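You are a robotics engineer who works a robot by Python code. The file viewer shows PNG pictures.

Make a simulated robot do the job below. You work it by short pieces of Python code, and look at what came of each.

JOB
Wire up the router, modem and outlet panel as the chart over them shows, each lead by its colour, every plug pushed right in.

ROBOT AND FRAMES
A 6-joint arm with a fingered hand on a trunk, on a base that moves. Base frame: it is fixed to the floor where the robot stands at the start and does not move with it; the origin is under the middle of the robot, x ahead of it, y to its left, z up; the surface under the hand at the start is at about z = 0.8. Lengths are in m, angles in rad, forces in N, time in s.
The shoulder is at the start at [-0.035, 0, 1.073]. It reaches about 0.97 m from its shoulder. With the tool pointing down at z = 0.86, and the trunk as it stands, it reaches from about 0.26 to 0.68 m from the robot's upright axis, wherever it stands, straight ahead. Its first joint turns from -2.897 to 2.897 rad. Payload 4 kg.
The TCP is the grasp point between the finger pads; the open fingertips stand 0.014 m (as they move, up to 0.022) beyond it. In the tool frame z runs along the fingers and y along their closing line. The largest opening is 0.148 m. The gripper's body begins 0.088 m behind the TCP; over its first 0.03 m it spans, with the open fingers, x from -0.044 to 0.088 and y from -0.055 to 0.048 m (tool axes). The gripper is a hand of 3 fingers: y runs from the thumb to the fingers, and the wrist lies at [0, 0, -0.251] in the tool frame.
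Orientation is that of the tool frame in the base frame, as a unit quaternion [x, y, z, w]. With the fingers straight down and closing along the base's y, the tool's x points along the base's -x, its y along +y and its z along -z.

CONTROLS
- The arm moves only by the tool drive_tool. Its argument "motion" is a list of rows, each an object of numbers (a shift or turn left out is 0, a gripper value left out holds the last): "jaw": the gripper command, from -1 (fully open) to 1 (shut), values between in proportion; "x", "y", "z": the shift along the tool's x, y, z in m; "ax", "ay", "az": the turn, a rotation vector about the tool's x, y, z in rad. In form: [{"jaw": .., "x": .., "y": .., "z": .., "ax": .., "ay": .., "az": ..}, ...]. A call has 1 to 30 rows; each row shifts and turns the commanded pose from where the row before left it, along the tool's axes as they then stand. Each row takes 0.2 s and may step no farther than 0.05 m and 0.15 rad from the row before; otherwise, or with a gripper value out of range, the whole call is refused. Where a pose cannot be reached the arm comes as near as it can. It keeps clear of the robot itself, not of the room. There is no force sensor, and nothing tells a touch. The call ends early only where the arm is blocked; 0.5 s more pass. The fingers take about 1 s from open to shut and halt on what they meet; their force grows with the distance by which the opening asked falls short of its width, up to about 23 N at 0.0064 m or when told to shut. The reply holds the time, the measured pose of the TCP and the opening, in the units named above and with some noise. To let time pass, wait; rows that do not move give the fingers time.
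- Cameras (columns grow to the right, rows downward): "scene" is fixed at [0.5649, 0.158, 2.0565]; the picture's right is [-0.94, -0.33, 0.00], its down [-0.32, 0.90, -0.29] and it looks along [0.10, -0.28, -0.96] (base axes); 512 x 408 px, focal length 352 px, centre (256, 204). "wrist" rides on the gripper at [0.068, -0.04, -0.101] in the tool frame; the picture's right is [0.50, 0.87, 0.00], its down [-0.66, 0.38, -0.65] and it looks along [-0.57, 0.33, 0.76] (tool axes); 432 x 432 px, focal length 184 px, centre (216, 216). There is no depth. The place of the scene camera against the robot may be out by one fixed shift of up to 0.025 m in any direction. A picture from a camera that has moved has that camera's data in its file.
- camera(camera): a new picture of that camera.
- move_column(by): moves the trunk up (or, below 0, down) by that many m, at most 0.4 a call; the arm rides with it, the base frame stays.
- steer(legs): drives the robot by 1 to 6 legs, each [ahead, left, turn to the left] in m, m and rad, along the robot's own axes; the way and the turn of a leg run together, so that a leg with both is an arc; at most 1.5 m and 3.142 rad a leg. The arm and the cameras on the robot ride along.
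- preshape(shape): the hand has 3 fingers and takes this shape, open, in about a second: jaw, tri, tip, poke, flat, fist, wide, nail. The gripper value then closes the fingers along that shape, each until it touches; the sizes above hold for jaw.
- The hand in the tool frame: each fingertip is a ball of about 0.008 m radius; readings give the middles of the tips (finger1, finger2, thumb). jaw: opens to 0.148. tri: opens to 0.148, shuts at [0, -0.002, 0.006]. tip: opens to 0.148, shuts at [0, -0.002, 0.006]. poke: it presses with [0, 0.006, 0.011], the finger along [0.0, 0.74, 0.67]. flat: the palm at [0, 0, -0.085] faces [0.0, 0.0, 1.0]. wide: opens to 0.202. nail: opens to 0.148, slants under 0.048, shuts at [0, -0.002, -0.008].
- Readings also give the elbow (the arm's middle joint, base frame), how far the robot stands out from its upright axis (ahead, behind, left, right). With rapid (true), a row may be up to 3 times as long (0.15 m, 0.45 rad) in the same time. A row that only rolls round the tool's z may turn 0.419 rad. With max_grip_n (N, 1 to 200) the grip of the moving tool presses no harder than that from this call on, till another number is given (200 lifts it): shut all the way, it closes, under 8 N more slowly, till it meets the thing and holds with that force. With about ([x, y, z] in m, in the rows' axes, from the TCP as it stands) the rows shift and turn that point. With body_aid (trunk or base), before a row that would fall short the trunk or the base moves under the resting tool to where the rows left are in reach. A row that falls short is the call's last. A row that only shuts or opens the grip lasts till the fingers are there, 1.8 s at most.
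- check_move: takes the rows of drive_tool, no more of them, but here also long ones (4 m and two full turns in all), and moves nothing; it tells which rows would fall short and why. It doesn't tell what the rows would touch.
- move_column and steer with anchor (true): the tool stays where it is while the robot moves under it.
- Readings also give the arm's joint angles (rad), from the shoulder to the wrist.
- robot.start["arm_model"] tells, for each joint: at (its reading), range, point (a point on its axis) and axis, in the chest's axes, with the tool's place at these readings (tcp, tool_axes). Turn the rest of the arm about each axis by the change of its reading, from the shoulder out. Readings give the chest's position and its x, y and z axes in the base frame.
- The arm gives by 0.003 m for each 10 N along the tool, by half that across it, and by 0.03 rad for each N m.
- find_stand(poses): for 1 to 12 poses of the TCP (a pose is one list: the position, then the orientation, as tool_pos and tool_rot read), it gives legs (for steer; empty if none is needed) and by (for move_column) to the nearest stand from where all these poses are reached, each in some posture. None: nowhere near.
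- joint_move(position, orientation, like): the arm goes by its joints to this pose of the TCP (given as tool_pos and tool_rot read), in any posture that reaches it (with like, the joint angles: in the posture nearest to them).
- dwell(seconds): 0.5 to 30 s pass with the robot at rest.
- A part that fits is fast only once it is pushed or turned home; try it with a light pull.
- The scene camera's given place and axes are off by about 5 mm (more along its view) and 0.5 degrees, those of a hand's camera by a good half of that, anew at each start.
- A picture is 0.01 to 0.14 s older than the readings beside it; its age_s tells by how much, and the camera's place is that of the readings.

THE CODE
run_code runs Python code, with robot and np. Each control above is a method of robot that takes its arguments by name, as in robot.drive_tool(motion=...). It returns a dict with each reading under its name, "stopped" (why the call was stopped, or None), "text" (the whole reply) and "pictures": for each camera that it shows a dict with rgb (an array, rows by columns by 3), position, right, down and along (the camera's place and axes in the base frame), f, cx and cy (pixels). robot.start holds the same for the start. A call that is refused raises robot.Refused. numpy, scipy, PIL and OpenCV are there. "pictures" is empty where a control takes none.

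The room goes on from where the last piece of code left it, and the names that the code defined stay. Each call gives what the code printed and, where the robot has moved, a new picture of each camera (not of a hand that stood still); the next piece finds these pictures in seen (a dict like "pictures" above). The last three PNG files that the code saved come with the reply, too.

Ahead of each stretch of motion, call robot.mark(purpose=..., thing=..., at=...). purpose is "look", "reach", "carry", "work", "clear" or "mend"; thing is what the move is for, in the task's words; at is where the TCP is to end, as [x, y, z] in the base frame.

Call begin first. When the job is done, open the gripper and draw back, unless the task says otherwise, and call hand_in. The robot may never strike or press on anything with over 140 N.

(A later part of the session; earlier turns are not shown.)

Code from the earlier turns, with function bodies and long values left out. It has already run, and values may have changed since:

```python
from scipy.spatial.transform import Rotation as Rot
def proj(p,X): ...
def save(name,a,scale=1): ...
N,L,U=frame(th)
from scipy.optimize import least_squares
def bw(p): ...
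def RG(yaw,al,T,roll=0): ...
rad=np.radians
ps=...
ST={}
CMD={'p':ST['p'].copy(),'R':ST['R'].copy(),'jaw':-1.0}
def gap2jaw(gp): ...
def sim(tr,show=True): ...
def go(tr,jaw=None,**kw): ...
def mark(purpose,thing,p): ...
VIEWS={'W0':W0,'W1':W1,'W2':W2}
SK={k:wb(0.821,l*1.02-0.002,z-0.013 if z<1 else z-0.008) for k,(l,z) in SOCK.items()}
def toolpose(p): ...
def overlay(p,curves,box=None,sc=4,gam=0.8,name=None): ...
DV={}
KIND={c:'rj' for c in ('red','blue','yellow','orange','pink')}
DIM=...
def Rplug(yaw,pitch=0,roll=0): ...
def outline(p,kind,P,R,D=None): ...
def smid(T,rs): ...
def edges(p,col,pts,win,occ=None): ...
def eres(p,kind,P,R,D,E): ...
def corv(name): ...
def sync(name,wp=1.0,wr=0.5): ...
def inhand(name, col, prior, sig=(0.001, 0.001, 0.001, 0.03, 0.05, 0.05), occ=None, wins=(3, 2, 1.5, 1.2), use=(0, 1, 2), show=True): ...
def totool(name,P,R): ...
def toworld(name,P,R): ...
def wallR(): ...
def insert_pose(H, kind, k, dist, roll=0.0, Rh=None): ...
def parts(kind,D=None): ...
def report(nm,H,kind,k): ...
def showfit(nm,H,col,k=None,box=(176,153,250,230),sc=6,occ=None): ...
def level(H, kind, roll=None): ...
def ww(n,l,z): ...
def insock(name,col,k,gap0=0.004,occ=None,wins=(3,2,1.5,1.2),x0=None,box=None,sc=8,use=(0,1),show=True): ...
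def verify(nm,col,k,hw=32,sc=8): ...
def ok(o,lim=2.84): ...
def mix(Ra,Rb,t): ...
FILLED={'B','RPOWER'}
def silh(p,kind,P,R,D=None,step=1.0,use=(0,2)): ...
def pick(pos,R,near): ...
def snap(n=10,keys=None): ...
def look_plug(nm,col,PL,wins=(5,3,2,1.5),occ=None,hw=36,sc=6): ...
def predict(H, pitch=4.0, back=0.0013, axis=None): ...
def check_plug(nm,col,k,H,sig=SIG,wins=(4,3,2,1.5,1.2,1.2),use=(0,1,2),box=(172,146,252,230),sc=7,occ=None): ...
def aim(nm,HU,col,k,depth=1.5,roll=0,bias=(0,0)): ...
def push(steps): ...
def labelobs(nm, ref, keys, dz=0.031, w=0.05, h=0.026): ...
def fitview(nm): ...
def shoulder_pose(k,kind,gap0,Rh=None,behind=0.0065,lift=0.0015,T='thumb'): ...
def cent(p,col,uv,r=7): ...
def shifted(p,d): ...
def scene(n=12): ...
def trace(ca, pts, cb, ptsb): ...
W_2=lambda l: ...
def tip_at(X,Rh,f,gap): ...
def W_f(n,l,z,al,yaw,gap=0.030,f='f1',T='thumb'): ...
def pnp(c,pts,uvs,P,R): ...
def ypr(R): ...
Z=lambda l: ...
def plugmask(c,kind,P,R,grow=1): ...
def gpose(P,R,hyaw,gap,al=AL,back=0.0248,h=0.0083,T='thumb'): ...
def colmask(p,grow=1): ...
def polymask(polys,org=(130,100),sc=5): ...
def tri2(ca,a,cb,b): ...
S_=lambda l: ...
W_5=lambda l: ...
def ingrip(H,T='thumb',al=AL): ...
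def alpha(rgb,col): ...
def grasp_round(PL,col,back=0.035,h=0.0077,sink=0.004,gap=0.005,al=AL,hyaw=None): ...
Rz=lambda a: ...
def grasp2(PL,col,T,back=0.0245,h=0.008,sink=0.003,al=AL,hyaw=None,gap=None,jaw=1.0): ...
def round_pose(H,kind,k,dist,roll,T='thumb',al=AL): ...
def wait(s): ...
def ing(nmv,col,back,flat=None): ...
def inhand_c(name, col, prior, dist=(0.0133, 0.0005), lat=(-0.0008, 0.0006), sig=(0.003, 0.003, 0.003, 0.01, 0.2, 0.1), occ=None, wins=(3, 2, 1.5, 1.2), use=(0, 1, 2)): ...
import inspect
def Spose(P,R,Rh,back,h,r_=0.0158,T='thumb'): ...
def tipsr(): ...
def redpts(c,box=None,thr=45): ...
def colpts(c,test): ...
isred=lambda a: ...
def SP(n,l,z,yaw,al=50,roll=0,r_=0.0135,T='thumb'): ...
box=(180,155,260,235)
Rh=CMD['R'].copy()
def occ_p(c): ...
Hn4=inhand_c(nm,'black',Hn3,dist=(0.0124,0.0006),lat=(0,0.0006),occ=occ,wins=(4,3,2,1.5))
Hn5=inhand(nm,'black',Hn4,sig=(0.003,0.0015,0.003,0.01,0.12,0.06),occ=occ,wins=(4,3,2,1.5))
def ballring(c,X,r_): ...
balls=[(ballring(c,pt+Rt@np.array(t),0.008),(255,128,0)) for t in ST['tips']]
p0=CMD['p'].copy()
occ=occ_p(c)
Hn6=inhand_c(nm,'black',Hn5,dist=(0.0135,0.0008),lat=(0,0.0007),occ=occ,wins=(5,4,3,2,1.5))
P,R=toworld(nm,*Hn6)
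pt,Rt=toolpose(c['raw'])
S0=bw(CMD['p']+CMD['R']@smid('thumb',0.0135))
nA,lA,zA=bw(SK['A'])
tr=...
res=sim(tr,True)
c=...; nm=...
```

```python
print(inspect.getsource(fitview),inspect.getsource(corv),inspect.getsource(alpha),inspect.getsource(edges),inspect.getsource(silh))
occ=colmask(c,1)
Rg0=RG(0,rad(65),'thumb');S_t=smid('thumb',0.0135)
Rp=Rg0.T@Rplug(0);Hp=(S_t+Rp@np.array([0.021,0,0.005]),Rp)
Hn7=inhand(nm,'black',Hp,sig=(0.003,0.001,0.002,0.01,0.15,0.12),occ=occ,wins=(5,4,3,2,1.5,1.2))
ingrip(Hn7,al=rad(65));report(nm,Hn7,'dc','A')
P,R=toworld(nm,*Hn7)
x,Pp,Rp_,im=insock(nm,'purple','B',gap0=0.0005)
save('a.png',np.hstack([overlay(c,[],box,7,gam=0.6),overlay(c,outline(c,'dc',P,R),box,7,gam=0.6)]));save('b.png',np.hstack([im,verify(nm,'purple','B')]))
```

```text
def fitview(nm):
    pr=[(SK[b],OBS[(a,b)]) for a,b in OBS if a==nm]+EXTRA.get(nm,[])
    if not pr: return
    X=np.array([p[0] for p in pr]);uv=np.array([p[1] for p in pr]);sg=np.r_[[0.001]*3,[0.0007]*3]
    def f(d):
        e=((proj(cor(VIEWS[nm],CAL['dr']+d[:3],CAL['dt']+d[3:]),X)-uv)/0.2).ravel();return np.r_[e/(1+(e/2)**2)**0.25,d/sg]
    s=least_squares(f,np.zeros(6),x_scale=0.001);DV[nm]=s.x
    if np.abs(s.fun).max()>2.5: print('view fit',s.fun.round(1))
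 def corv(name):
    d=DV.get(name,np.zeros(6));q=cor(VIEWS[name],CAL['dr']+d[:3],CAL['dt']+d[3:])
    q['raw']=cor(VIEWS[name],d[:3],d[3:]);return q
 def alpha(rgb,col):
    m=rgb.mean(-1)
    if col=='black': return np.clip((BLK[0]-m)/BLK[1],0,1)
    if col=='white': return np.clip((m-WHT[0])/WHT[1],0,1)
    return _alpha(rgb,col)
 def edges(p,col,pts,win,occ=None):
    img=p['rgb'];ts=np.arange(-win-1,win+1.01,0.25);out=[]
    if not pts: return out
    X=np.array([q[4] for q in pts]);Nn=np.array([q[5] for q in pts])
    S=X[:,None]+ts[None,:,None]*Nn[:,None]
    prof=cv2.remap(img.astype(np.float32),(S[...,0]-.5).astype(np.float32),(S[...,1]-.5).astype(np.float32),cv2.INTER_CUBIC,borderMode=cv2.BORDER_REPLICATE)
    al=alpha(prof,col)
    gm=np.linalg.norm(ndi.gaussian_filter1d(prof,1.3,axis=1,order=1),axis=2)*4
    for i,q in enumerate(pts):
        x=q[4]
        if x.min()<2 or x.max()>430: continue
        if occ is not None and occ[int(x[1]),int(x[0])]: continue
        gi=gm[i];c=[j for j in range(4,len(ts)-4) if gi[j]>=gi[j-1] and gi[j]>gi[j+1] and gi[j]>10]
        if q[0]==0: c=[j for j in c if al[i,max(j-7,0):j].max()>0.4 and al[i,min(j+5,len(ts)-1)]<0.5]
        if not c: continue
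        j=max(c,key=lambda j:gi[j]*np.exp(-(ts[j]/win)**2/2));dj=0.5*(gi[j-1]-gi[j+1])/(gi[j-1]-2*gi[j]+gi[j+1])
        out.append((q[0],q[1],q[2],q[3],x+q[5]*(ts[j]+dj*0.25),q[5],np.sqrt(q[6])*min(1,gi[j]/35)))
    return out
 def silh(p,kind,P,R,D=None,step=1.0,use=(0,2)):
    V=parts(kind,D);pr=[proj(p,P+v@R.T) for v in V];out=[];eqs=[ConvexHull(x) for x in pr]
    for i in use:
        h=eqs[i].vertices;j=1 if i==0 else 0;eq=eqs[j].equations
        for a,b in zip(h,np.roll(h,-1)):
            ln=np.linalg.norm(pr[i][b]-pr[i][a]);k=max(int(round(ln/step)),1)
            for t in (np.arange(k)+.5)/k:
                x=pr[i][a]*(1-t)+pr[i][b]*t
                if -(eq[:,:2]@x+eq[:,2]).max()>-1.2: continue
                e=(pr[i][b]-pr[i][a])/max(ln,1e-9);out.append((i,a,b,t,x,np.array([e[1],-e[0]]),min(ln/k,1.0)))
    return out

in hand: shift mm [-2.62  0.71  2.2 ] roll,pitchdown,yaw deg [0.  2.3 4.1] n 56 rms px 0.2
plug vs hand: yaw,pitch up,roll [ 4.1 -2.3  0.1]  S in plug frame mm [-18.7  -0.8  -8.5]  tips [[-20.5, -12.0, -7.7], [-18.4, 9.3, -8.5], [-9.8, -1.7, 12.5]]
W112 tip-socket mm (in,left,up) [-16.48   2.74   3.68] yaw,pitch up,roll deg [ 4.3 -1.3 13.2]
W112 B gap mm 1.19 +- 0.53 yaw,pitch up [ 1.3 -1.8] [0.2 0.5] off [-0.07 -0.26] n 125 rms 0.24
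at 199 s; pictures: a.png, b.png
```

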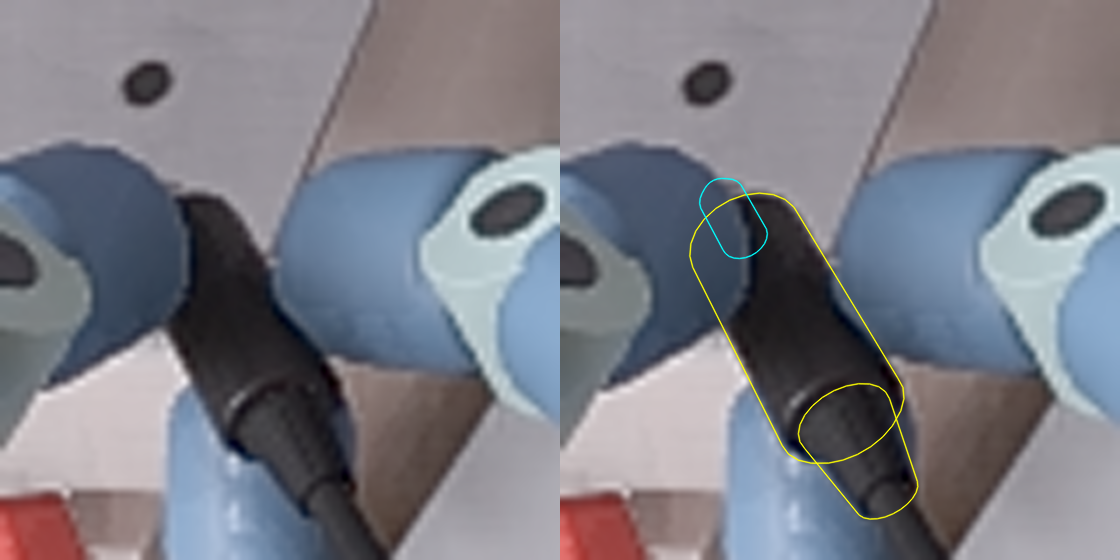

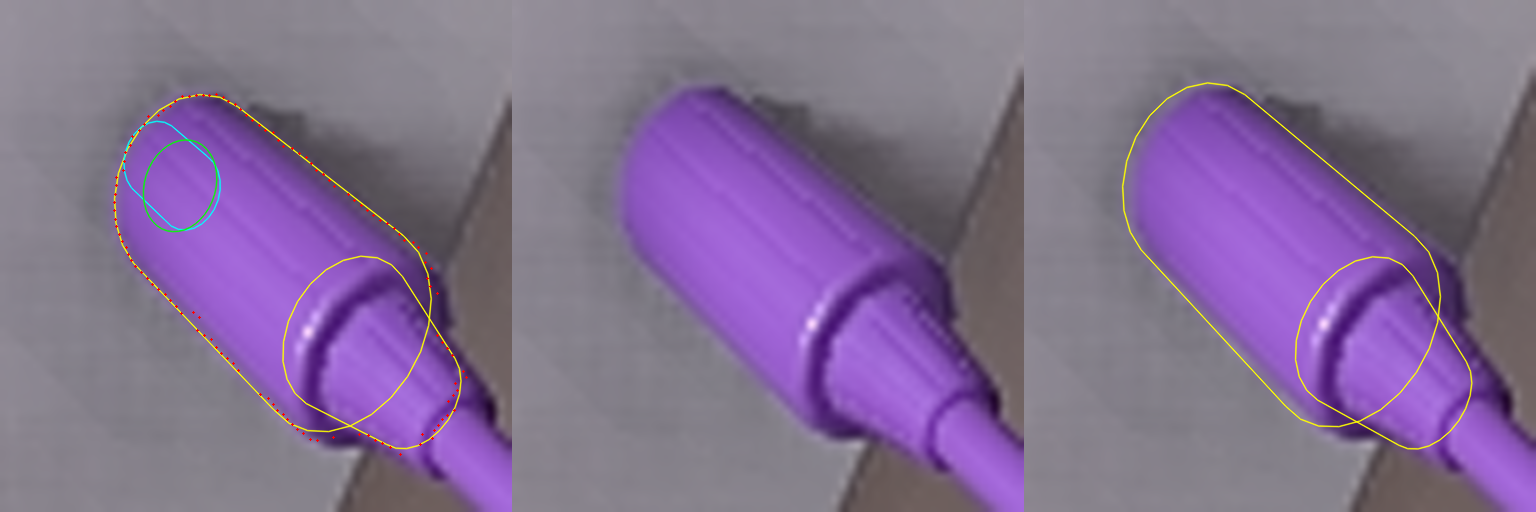

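```python
def inhand3(name,col,prior,sig=(0.003,0.003,0.003,0.01,0.2,0.2),occ=None,wins=(3,2,1.5,1.2),use=(0,1,2),sc_=0.0006,tp=None):
    # as inhand, with all three tips held to touch the round body alike
    c=corv(name);pt,Rt=toolpose(c['raw']);kind=KIND[col];occ=colmask(c,1) if occ is None else occ;tp=VIEWS[name]['tips'] if tp is None else tp
    piv=np.array([-0.020,0,0]);P0,R0=prior;sig=np.array(sig);x=np.zeros(6)
    def un(x):
        R=R0@Rot.from_rotvec(x[3:]).as_matrix();return P0+R0@(piv+x[:3])-R@piv,R
    for win in wins:
        P,R=un(x);E=edges(c,col,silh(c,kind,pt+Rt@P,Rt@R,use=use),win,occ)
        def f(x):
            P,R=un(x);t=(tp-P)@R;d=np.hypot(t[:,1],t[:,2])
            return np.r_[eres(c,kind,pt+Rt@P,Rt@R,None,E)*0.6,x/sig,(d-d.mean())/sc_]
        s=least_squares(f,x,x_scale=sig);x=s.x
    print('rms px',(0.5*np.sqrt(np.mean(s.fun[:-9]**2))).round(2),'contact res',s.fun[-3:].round(1),len(E))
    return un(x)
Hn8=inhand3(nm,'black',Hn7,occ=occ);ingrip(Hn8,al=rad(65));report(nm,Hn8,'dc','A')
Hn9=inhand3(nm,'black',Hn7,occ=occ,sc_=0.0002);ingrip(Hn9,al=rad(65));report(nm,Hn9,'dc','A')
P,R=toworld(nm,*Hn8)
save('a.png',np.hstack([overlay(c,outline(c,'dc',*toworld(nm,*Hn9)),box,7,gam=0.5),showfit(nm,Hn8,'black','A',box,7,occ)]))
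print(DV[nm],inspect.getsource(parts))
```

```text
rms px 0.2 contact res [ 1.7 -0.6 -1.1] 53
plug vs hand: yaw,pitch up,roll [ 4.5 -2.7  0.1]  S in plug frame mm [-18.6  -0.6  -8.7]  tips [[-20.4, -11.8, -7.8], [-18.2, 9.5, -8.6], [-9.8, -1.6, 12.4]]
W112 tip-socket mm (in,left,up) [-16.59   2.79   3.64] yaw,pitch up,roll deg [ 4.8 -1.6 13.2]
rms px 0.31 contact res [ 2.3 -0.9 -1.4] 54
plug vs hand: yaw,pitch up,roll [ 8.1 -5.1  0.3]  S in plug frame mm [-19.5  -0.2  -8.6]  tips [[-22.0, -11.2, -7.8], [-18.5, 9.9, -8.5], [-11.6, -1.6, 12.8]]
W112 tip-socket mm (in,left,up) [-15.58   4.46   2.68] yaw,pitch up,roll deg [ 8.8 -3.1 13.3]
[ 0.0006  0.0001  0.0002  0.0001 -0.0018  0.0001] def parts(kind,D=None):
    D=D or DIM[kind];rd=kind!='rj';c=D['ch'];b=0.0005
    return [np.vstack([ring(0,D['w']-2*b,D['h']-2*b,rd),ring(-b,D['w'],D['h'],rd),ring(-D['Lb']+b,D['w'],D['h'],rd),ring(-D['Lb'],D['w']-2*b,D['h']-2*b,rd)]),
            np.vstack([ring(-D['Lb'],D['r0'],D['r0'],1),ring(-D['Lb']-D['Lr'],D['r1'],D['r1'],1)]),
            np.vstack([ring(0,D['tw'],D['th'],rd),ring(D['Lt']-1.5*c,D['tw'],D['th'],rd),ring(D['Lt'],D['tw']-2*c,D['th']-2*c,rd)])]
at 199 s; pictures: a.png
```

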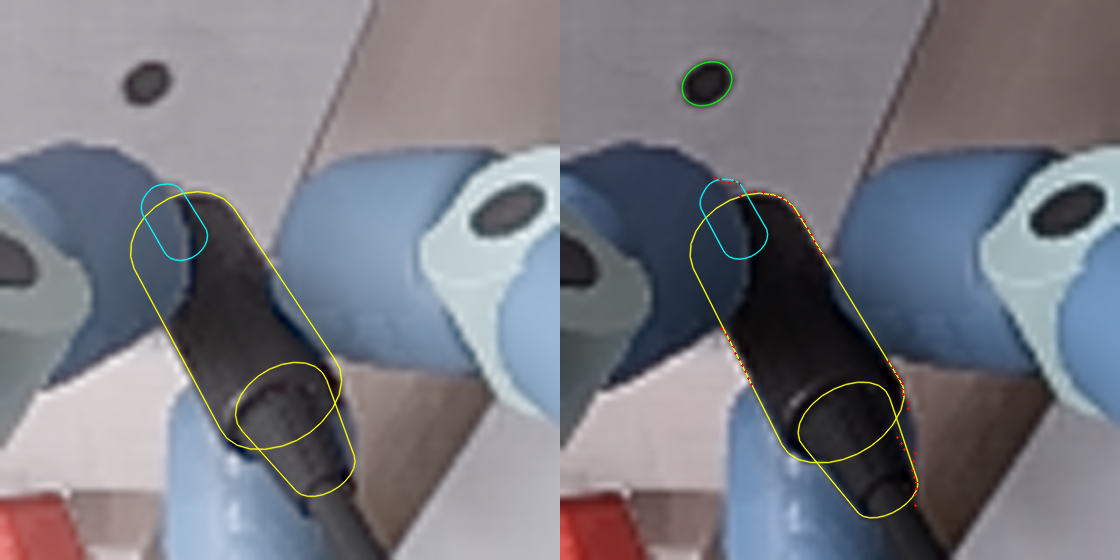

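```python
def occ_cage(c,ycut=208):
    o=colmask(c,1).copy();o[ycut:,:]=0;return o
occ=occ_cage(c)
Hn8=inhand3(nm,'black',Hn7,occ=occ,wins=(2.5,2,1.5,1.2,1.2),use=(0,1));ingrip(Hn8,al=rad(65));report(nm,Hn8,'dc','A')
Hn9=inhand(nm,'black',Hn8,sig=(0.003,0.003,0.003,0.01,0.2,0.2),occ=occ,wins=(1.5,1.2,1.2),use=(0,1));ingrip(Hn9,al=rad(65));report(nm,Hn9,'dc','A')
bx=(190,170,246,240)
save('a.png',np.hstack([overlay(c,[],bx,10,gam=0.5),showfit(nm,Hn8,'black','A',bx,10,occ)]))
```

```text
rms px 0.18 contact res [ 1.7 -0.7 -1. ] 72
plug vs hand: yaw,pitch up,roll [ 4.4 -2.4  0.1]  S in plug frame mm [-18.7  -0.7  -8.6]  tips [[-20.5, -11.9, -7.7], [-18.3, 9.4, -8.6], [-9.8, -1.6, 12.4]]
W112 tip-socket mm (in,left,up) [-16.5    2.75   3.72] yaw,pitch up,roll deg [ 4.6 -1.3 13.2]
in hand: shift mm [ 0.22  0.19 -0.21] roll,pitchdown,yaw deg [-0.  -0.4 -0.3] n 74 rms px 0.18
plug vs hand: yaw,pitch up,roll [ 4.1 -2.   0.1]  S in plug frame mm [-19.   -0.8  -8.4]  tips [[-20.7, -12.1, -7.5], [-18.7, 9.3, -8.4], [-9.9, -1.7, 12.6]]
W112 tip-socket mm (in,left,up) [-16.28   2.81   3.72] yaw,pitch up,roll deg [ 4.2 -1.  13.2]
at 199 s; pictures: a.png
```

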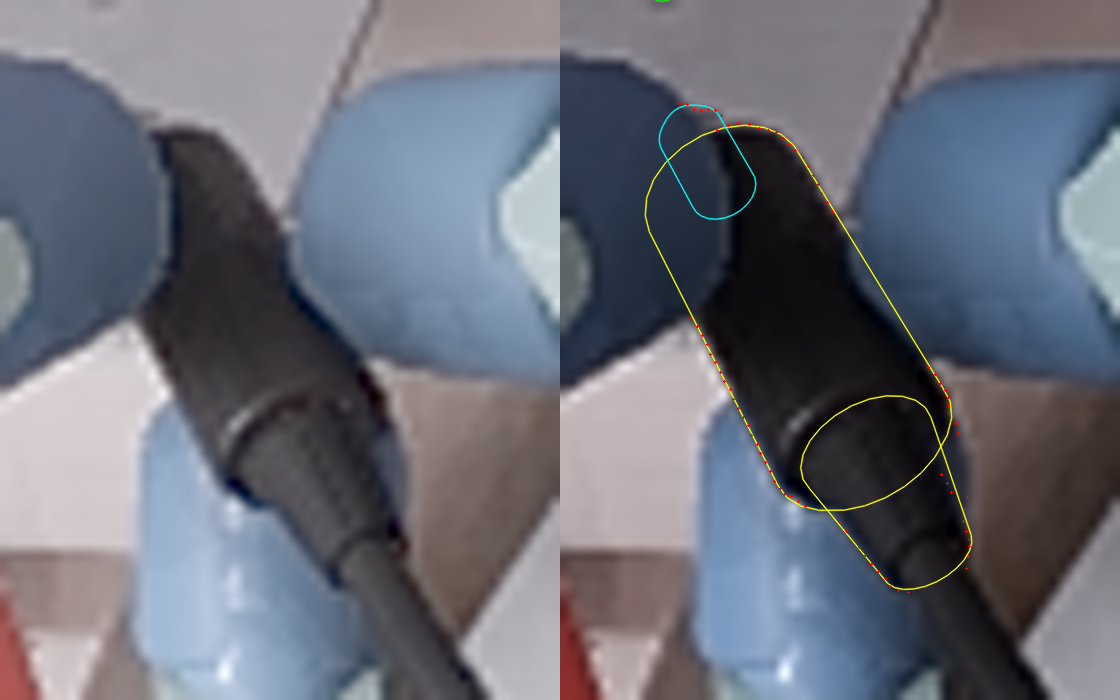

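```python
HK=Hn8
sync(nm)
Ri=level(HK,'dc',roll=rad(16));pi_,Ri=insert_pose(HK,'dc','A',0.0,Rh=Ri)
tr=[(pi_+ww(-8,0,0),mix(CMD['R'],Ri,0.7)),(pi_+ww(-3,0,0),Ri),(pi_+ww(1.8,0,0),Ri)]
res=sim(tr,True)
if ok(res):
    mark("work","black lead's plug into socket A",pi_+ww(8.7,0,0));go(tr);tipsr()
    nm=snap(6);c=corv(nm);occ=occ_cage(c)
    HK2=inhand3(nm,'black',HK,occ=occ,wins=(2.5,2,1.5,1.2,1.2),use=(0,1));ingrip(HK2,al=rad(65));report(nm,HK2,'dc','A');report(nm,HK,'dc','A')
    save('a.png',np.hstack([overlay(c,[],bx,10,gam=0.5),showfit(nm,HK2,'black','A',bx,10,occ)]))
```

```text
sync mm [1.4599 1.1672 0.0669] deg [0.09 0.02 0.21]
[[-0.03  0.6   1.9  -0.04 -0.69 -2.84  0.    0.78  0.09  0.93  0.55  0.08  1.03]
 [-0.04  0.61  1.88 -0.01 -0.69 -2.84  0.    0.78  0.09  0.93  0.55  0.08  1.02]
 [-0.04  0.62  1.86 -0.01 -0.68 -2.84  0.    0.79  0.09  0.93  0.56  0.08  1.02]]
t 199.6 at [0.7881 0.0908 0.9274] err mm [0.9458 0.3368 1.4266] rot err deg [-0.04 -0.01  0.28] gap 0.0142 q [-0.038  0.618  1.864 -0.014 -0.681 -2.838]
gap 0.0142 r [13.7 13.1 14.6] z [4.6 5.4 6. ]
W113 sockets ['AERIAL', 'PHONE', 'MPOWER']
rms px 0.2 contact res [ 1.5 -0.7 -0.8] 58
plug vs hand: yaw,pitch up,roll [ 5.7 -2.7  0.1]  S in plug frame mm [-18.   -0.6  -8.5]  tips [[-20.1, -11.8, -7.7], [-17.5, 9.5, -8.5], [-9.2, -1.7, 12.6]]
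W113 tip-socket mm (in,left,up) [ 0.45  0.71 -0.45] yaw,pitch up,roll deg [ 1.5  0.1 16. ]
W113 tip-socket mm (in,left,up) [ 1.1   0.13 -0.37] yaw,pitch up,roll deg [ 0.2  0.  16.1]
at 200 s; pictures: scene, wrist, a.png
```

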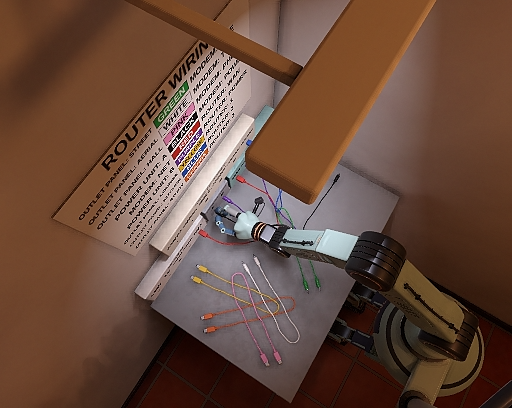

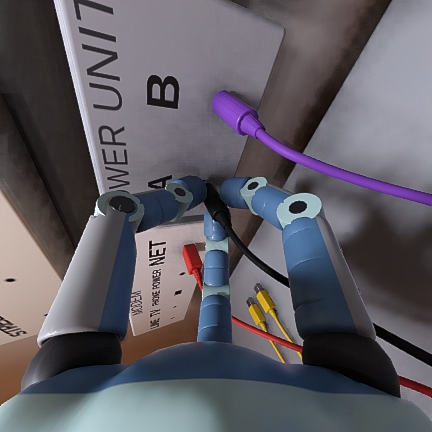

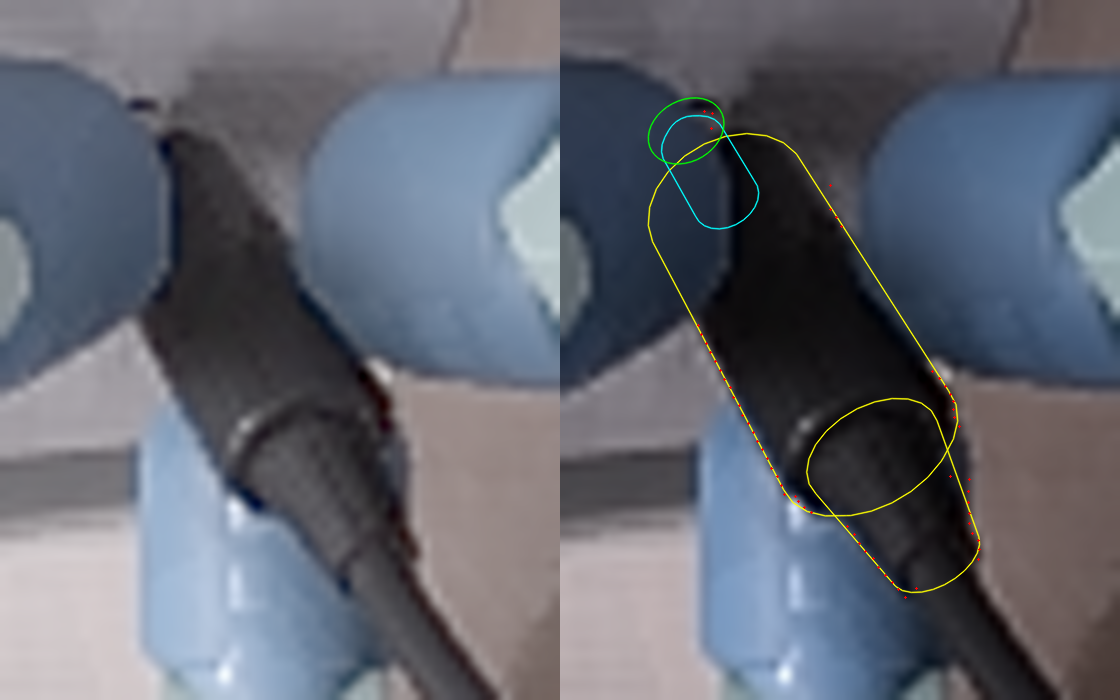

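```python
push([(1.5,-0.4,0.5),(4.2,-0.4,0.6)]);tipsr()
nm=snap(6);c=corv(nm);occ=occ_cage(c)
HK3=inhand3(nm,'black',HK2,occ=occ,wins=(3,2,1.5,1.2,1.2),use=(0,1));ingrip(HK3,al=rad(65));report(nm,HK3,'dc','A');report(nm,HK2,'dc','A')
save('a.png',np.hstack([overlay(c,[],bx,10,gam=0.5),showfit(nm,HK3,'black','A',bx,10,occ)]))
```

```text
t 200.6 at [0.7893 0.0921 0.9266] err mm [-2.1159  1.9899  0.0266] rot err deg [-0.04 -0.01  0.28] gap 0.0146 q [-0.037  0.621  1.854 -0.017 -0.674 -2.834]
gap 0.0146 r [13.7 12.2 13.4] z [4.6 4.2 5.5]
W114 sockets ['AERIAL', 'PHONE', 'MPOWER']
rms px 0.19 contact res [ 2.1 -1.  -1.1] 50
plug vs hand: yaw,pitch up,roll [ 8.8 -5.1  0.3]  S in plug frame mm [-16.4  -0.3  -8.7]  tips [[-19.1, -11.3, -7.9], [-16.8, 8.2, -8.7], [-9.3, -1.1, 11.8]]
W114 tip-socket mm (in,left,up) [ 1.97  1.12 -0.39] yaw,pitch up,roll deg [ 5.3 -1.3 15.9]
W114 tip-socket mm (in,left,up) [ 3.34 -0.16  0.18] yaw,pitch up,roll deg [ 1.6  0.1 15.9]
at 201 s; pictures: scene, wrist, a.png
```

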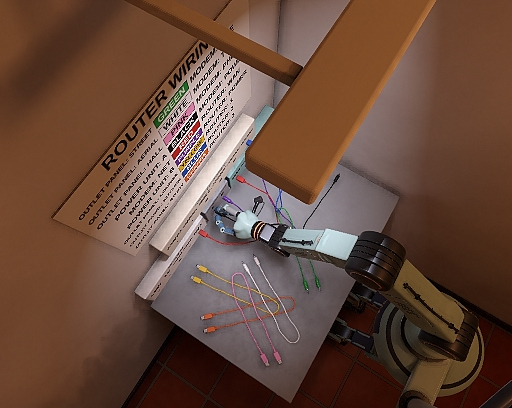

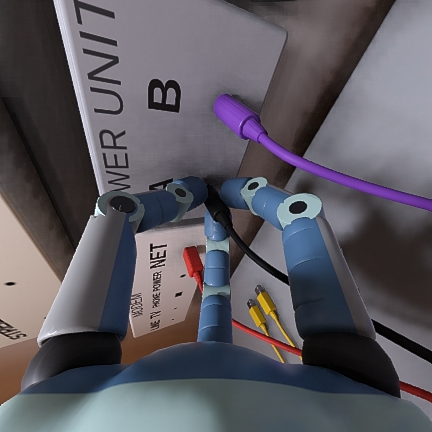

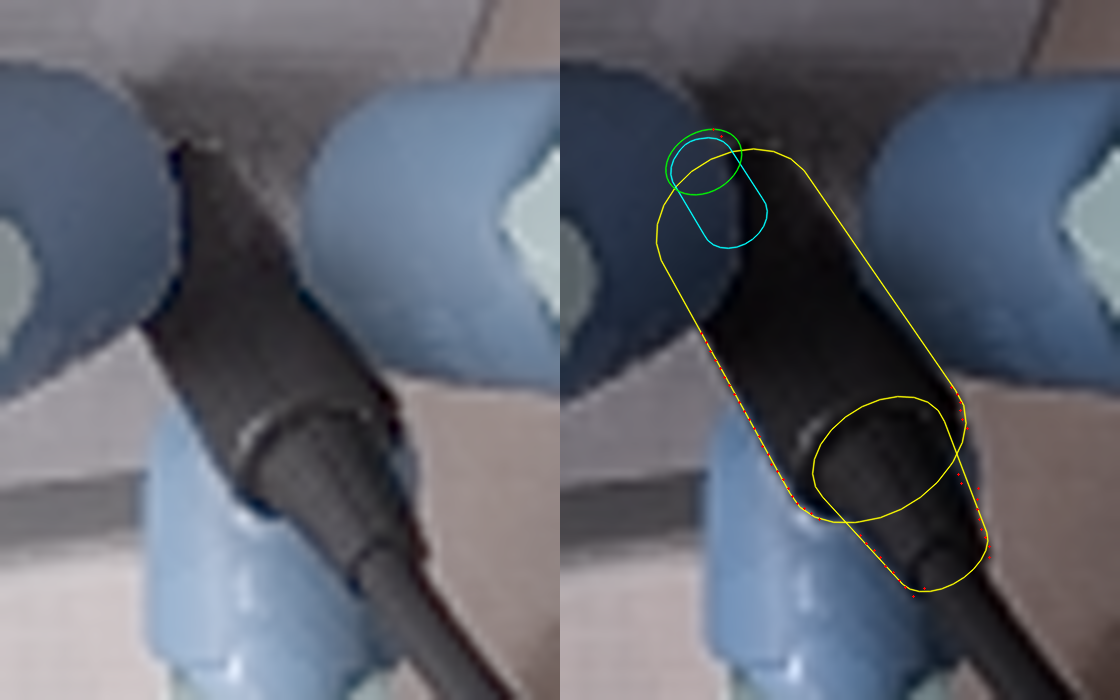

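```python
x,P,R,im=insock(nm,'black','A',gap0=0.0065,occ=occ,box=bx,sc=10,x0=[0.0065,0.05,0,0,0])
ingrip(totool(nm,P,R),al=rad(65))
save('a.png',np.hstack([overlay(c,[],bx,10,gam=0.4),im]))
sync(nm,0,0);print(DV[nm])
```

```text
W114 A gap mm 6.22 +- 0.92 yaw,pitch up [2.9 0.3] [1.7 1.3] off [0.12 0.2 ] n 52 rms 0.2
plug vs hand: yaw,pitch up,roll [  6.9  -2.8 -15.7]  S in plug frame mm [-17.2   1.9  -8.3]  tips [[-19.5, -9.0, -10.5], [-17.9, 10.1, -5.9], [-9.3, -4.1, 11.0]]
sync mm [-2.0018 -0.5115 -0.3614] deg [-0.06 -0.03  0.3 ]
[ 0.0002  0.0003 -0.0002  0.0008 -0.0003 -0.0003]
at 201 s; pictures: a.png
```

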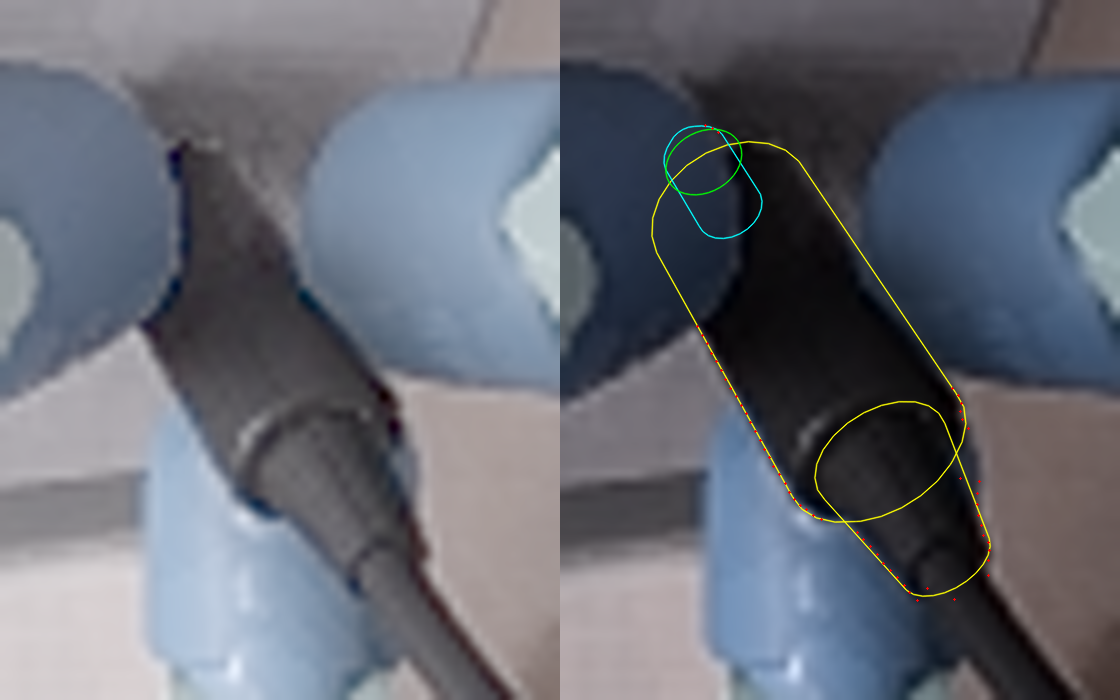

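```python
p0=CMD['p'].copy();Rh=CMD['R'].copy()
go([(p0+ww(-0.5,0.8,0),Rh),(p0+ww(0,1.2,0.3),Rh),(p0+ww(4.5,1.2,0.6),Rh),(p0+ww(9.5,1.2,0.8),Rh)],jaw=gap2jaw(0.006),max_grip_n=15);tipsr()
nm=snap(6);c=corv(nm);occ=occ_cage(c)
x,P,R,im=insock(nm,'black','A',gap0=0.002,occ=occ,box=bx,sc=10,wins=(4,3,2,1.5,1.2))
ingrip(totool(nm,P,R),al=rad(65))
save('a.png',np.hstack([overlay(c,[],bx,10,gam=0.4),im]))
sync(nm,0,0)
```

```text
t 201.9 at [0.7948 0.0911 0.9289] err mm [-6.0459 -0.2709  1.5266] rot err deg [-0.02  0.08  0.11] gap 0.0159 q [-0.038  0.63   1.826 -0.012 -0.654 -2.838]
gap 0.0159 r [12.  12.2 10.7] z [4.  4.1 3.8]
W115 sockets ['AERIAL', 'PHONE', 'MPOWER']
W115 A gap mm 5.9 +- 1.44 yaw,pitch up [ 1.4 -2. ] [2.8 1.9] off [0.21 0.39] n 45 rms 0.26
plug vs hand: yaw,pitch up,roll [  5.   -4.6 -15.8]  S in plug frame mm [-11.1   1.7  -8.1]  tips [[-13.5, -6.8, -9.8], [-12.6, 8.9, -7.0], [-6.4, -3.5, 9.6]]
sync mm [-5.3929 -1.1335 -0.1182] deg [-0.05  0.05  0.15]
at 202 s; pictures: scene, wrist, a.png
```

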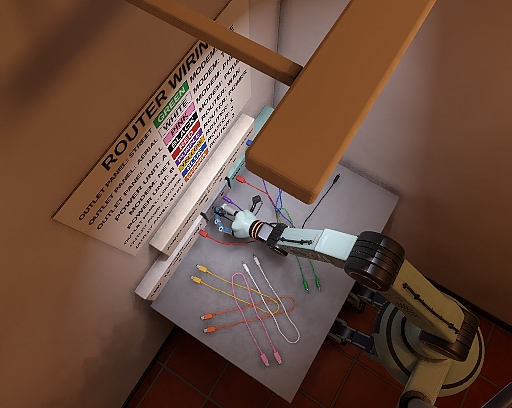

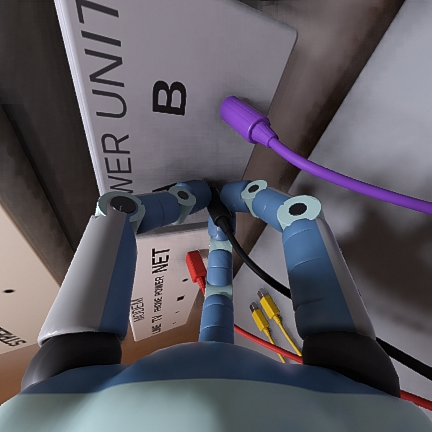

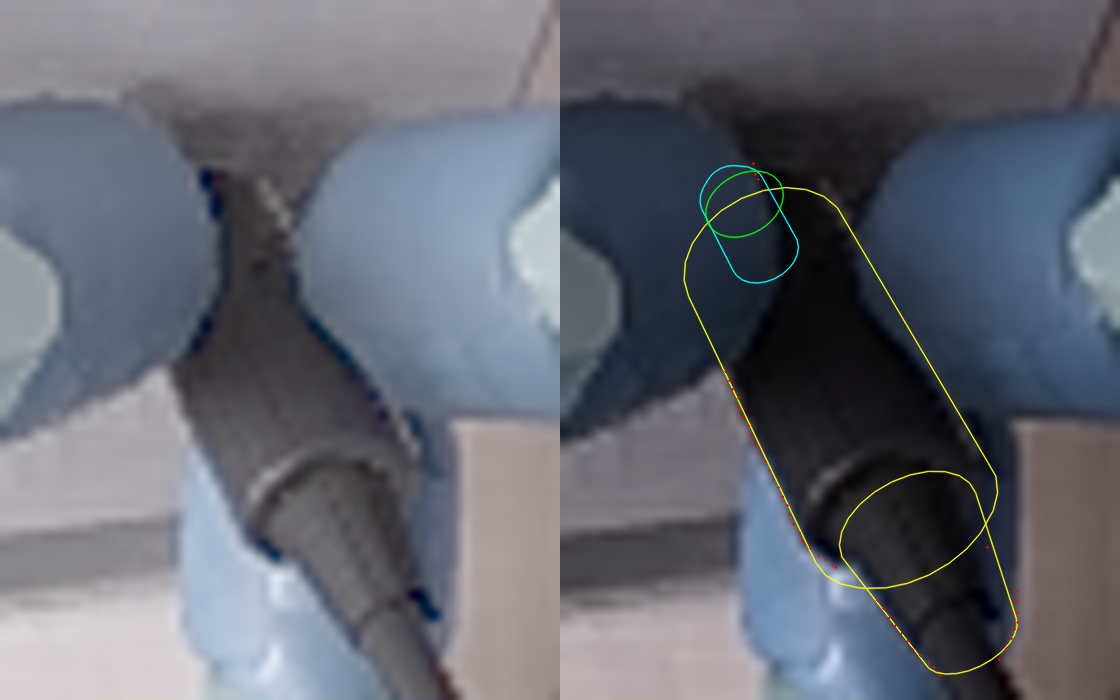

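```python
def marks_fit(nm,k,kind,sh,re):
    c=corv(nm);W_=wallR();D=DIM[kind]
    def un(x):
        R=W_@Rot.from_euler('ZY',[x[1],-x[2]]).as_matrix();return SK[k]-R[:,0]*x[0],R
    def f(x):
        P,R=un(x);return np.r_[(proj(c,P-R[:,0]*D['Lb'])-sh)/0.4,(proj(c,P-R[:,0]*(D['Lb']+D['Lr']))-re)/0.4,x[1:]/0.05]
    s=least_squares(f,[0.002,0,0],x_scale=[0.001,0.02,0.02]);print('gap mm',round(s.x[0]*1000,2),np.degrees(s.x[1:]).round(1),s.fun.round(1));return s.x,un(s.x)
x,(P,R)=marks_fit(nm,'A','dc',(223.4,220.0),(228.5,232.2))
ingrip(totool(nm,P,R),al=rad(65))
pt,Rt=toolpose(c['raw']);print([((pt+Rt@np.array(t)-SK['A'])@wallR()*1000).round(1) for t in ST['tips']])
save('a.png',np.hstack([overlay(c,outline(c,'dc',P,R),bx,10,gam=0.4),overlay(c,outline(c,'dc',SK['A'],wallR()),bx,10,gam=0.4)]))
```

```text
gap mm 2.59 [-1.6 -1.8] [-0.8  0.8  0.7 -0.7 -0.6 -0.6]
plug vs hand: yaw,pitch up,roll [  2.2  -3.6 -15.9]  S in plug frame mm [-14.5   0.9  -7.7]  tips [[-16.5, -7.7, -9.3], [-16.4, 8.1, -6.6], [-9.4, -3.9, 10.0]]
[array([-19.6,  -7.1,  -8.8]), array([-19. ,   8.6,  -6. ]), array([-11.8,  -3.6,  10.4])]
at 202 s; pictures: a.png
```

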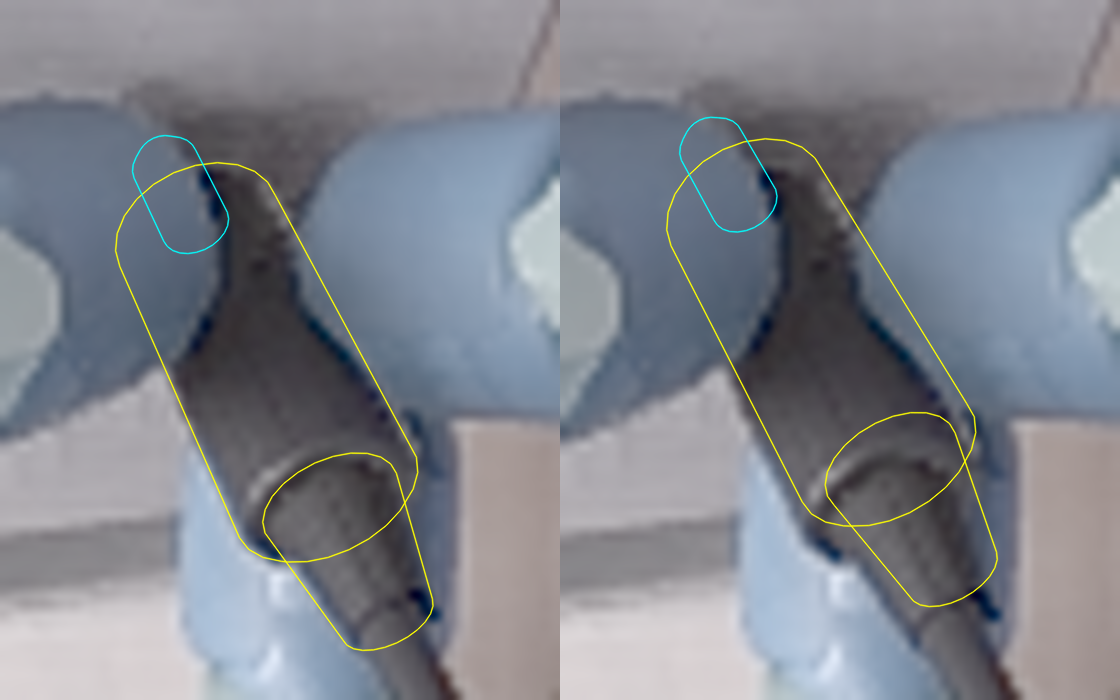

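```python
p0=CMD['p'].copy()
ps,Rs=shoulder_pose('A','dc',0.0027,behind=0.0075,lift=-0.0042)
print(bw(ps-p0)*1000)
mark("work","black lead's plug into socket A",ps+ww(4,0,0))
tr=[(p0+ww(-5,0,0),Rh),(p0+ww(-6,0,0),Rh),(0.5*(p0+ww(-6,0,0)+ps),Rh),(ps,Rh),(ps,Rh),(ps+ww(0.5,0,0),Rh),(ps+ww(5,0,0),Rh),(ps+ww(10.5,0,0.5),Rh)]
go(tr,jaw=[None,gap2jaw(0.019),None,None,gap2jaw(0.003),None,None,None],max_grip_n=15);tipsr()
nm=snap(6);c=corv(nm)
pt,Rt=toolpose(c['raw']);print([((pt+Rt@np.array(t)-SK['A'])@wallR()*1000).round(1) for t in ST['tips']]);sync(nm,0,0)
bx=(180,150,250,230)
save('a.png',np.hstack([overlay(c,[],bx,9,gam=0.45),overlay(c,outline(c,'dc',SK['A'],wallR()),bx,9,gam=0.45)]))
```

```text
Traceback (most recent call last):
  File "code212", line 2, in <module>
    ps,Rs=shoulder_pose('A','dc',0.0027,behind=0.0075,lift=-0.0042)
    ^^^^^
ValueError: too many values to unpack (expected 2)
at 202 s; pictures: none, as the robot has not moved
```

```python
p0=CMD['p'].copy()
ps=shoulder_pose('A','dc',0.0027,behind=0.0075,lift=-0.0042)
print(bw(ps-p0)*1000)
mark("work","black lead's plug into socket A",ps+ww(4,0,0))
tr=[(p0+ww(-5,0,0),Rh),(p0+ww(-6,0,0),Rh),(0.5*(p0+ww(-6,0,0)+ps),Rh),(ps,Rh),(ps,Rh),(ps+ww(0.5,0,0),Rh),(ps+ww(5,0,0),Rh),(ps+ww(10.5,0,0.5),Rh)]
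go(tr,jaw=[None,gap2jaw(0.019),None,None,gap2jaw(0.003),None,None,None],max_grip_n=15);tipsr()
nm=snap(6);c=corv(nm)
pt,Rt=toolpose(c['raw']);print([((pt+Rt@np.array(t)-SK['A'])@wallR()*1000).round(1) for t in ST['tips']]);sync(nm,0,0)
bx=(180,150,250,230)
save('a.png',np.hstack([overlay(c,[],bx,9,gam=0.45),overlay(c,outline(c,'dc',SK['A'],wallR()),bx,9,gam=0.45)]))
```

```text
[-27.4498  -0.6148   0.4113]
t 204.7 at [0.7797 0.0916 0.9265] err mm [-4.1756  0.7031 -1.7847] rot err deg [-0.05 -0.11  0.15] gap 0.0109 q [-0.038  0.606  1.888 -0.014 -0.693 -2.838]
gap 0.0109 r [10.5 10.4 10.2] z [3.8 4.8 4.1]
W116 sockets ['STREET', 'AERIAL', 'PHONE', 'MPOWER']
[array([-35.9,  -6.7,  -7.5]), array([-33.3,   9.4,  -2.2]), array([-28.7,  -4.2,   9.2])]
sync mm [-5.3252 -0.4879 -1.3943] deg [-0.   -0.11  0.15]
at 205 s; pictures: scene, wrist, a.png
```

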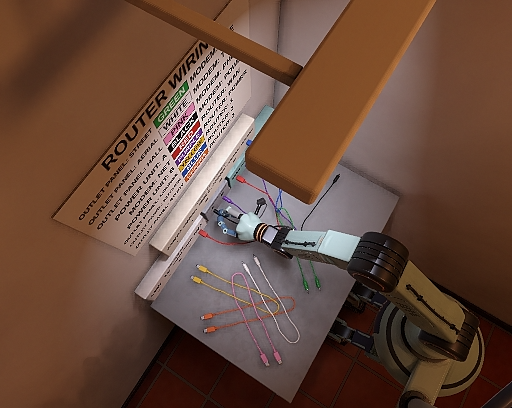

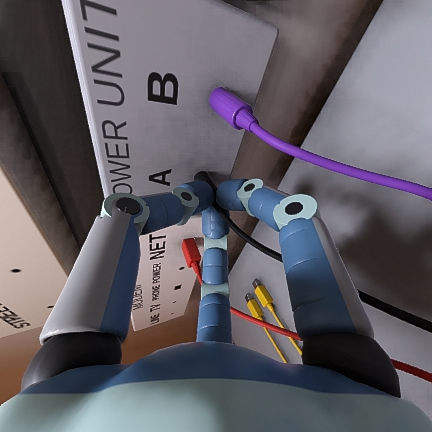

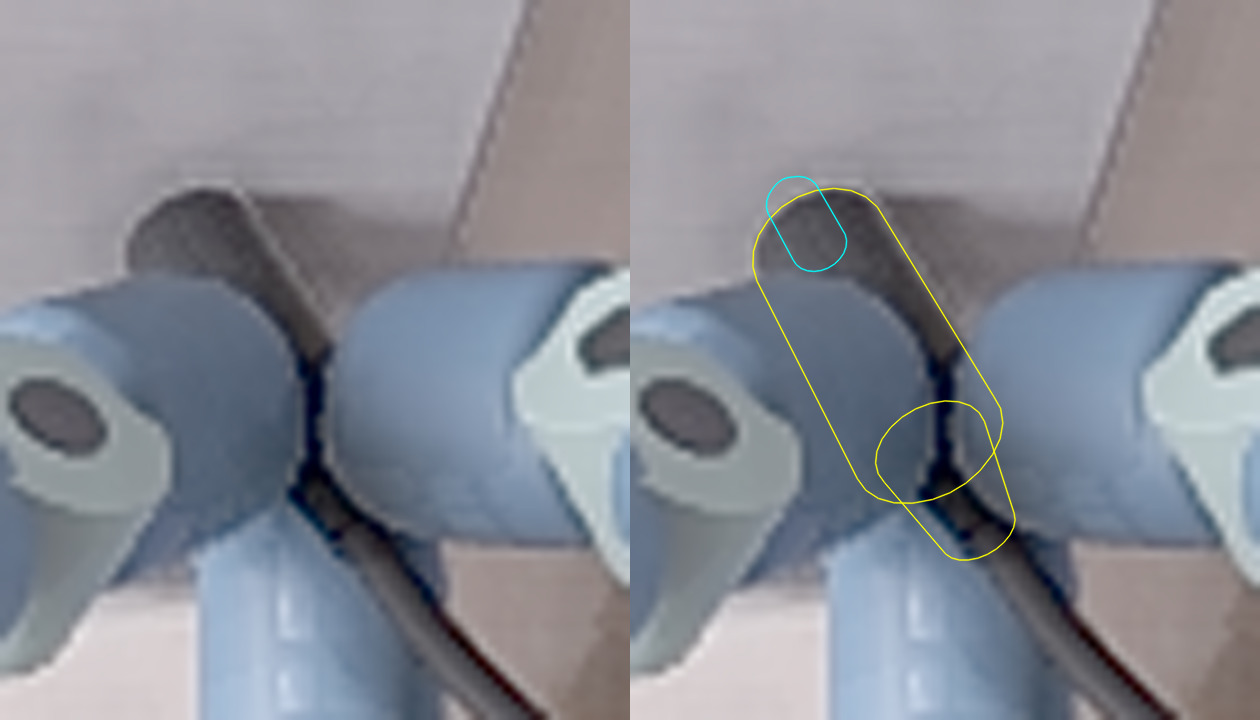

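```python
p0,R0=CMD['p'].copy(),CMD['R'].copy();a=p0+ww(-7.5,0,-0.7)
mark("work","light pull on black lead's plug",a)
go([(p0+ww(-5,0,-0.7),R0),(a,R0)])
b=a+ww(-10,-22,24)
mark("clear","black lead's plug",b)
go([(a+ww(-1,0,0),R0),(a+ww(-6,-2,14),R0),(b,R0)],jaw=gap2jaw(0.024))
nm=snap(8);c=corv(nm)
x,P,R,im=insock(nm,'purple','B',gap0=0.001)
save('a.png',np.hstack([verify(nm,'black','A'),]));save('b.png',np.hstack([im,verify(nm,'purple','B')]))
```

```text
t 205.7 at [0.7762 0.0925 0.9266] err mm [-0.1746  1.7068 -0.9847] rot err deg [-0.08 -0.3   0.19] gap 0.0116 q [-0.038  0.6    1.904 -0.012 -0.709 -2.84 ]
t 207.7 at [0.7656 0.07   0.9502] err mm [-0.9896  1.2441 -1.3847] rot err deg [ 0.09 -0.11  0.24] gap 0.025 q [ 0.005  0.531  1.951 -0.082 -0.682 -2.794]
W117 sockets ['HALL', 'MPOWER']
W117 B gap mm 0.94 +- 0.54 yaw,pitch up [1.1 0.9] [0.4 0.7] off [-0.1   0.12] n 100 rms 0.2
at 208 s; pictures: scene, wrist, a.png, b.png
```

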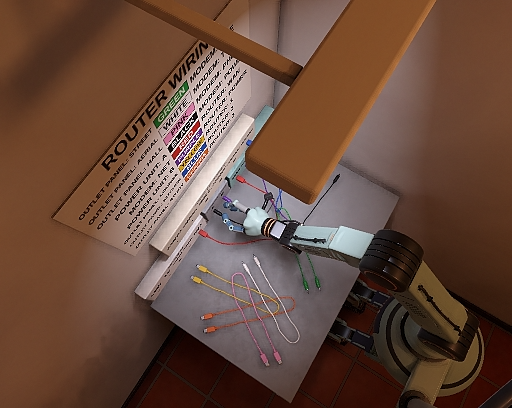

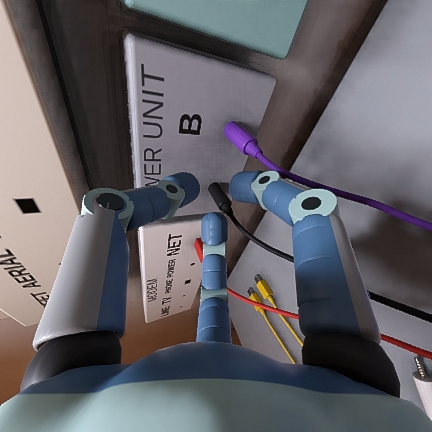

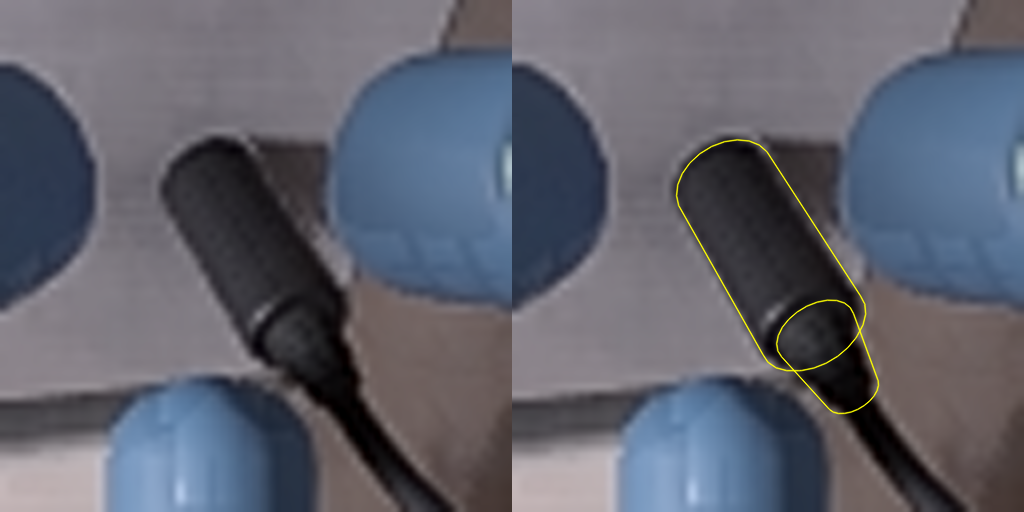

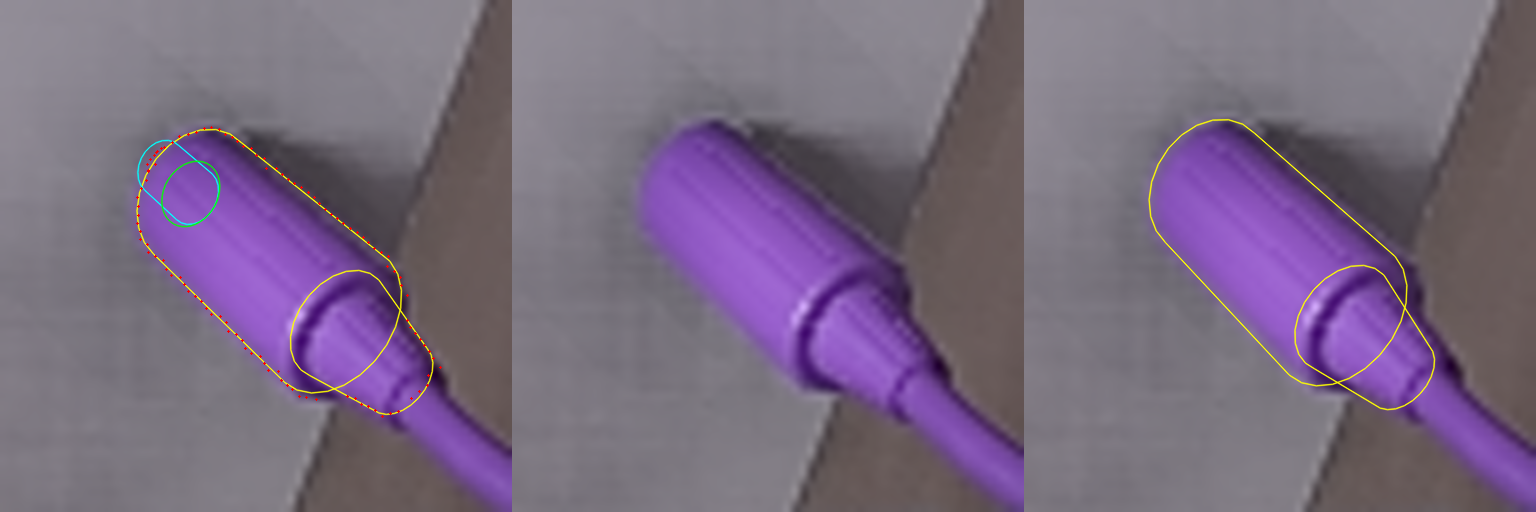

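```python
FILLED.add('A') if isinstance(FILLED,set) else FILLED.append('A')
print(FILLED)
ims=[]
for k in ['W70','W81','W98','W99','W112','W116','W117']:
    x,P,R,im=insock(k,'purple','B',gap0=0.0005)
for k in ['W81','W99','W116']:
    ims.append(verify(k,'purple','B',hw=38,sc=6)[:,456:])
save('a.png',np.hstack(ims))
```

```text
{'2', 'RPOWER', 'KITCHEN', 'WAN', 'NET', 'B', 'A'}
W70 B gap mm -0.92 +- 0.35 yaw,pitch up [0.  1.2] [0.4 1.3] off [-0.09 -0.08] n 115 rms 0.27
W81 B gap mm -1.01 +- 0.3 yaw,pitch up [0.4 2.3] [0.4 1.4] off [ 0.14 -0.08] n 120 rms 0.23
W98 B gap mm -1.11 +- 0.32 yaw,pitch up [-0.5  2.9] [0.4 1.1] off [ 0.04 -0.11] n 141 rms 0.29
W99 B gap mm 0.28 +- 0.23 yaw,pitch up [ 1.3 -1.5] [0.4 1.1] off [-0.21  0.08] n 162 rms 0.24
W112 B gap mm 1.19 +- 0.53 yaw,pitch up [ 1.3 -1.8] [0.2 0.5] off [-0.07 -0.26] n 125 rms 0.24
W116 B gap mm 1.65 +- 0.59 yaw,pitch up [ 1.4 -2.3] [0.2 0.4] off [-0.1  -0.38] n 115 rms 0.27
W117 B gap mm 1.33 +- 0.58 yaw,pitch up [ 2.2 -1.8] [0.4 0.6] off [-0.13  0.04] n 93 rms 0.23
at 208 s; pictures: a.png
```

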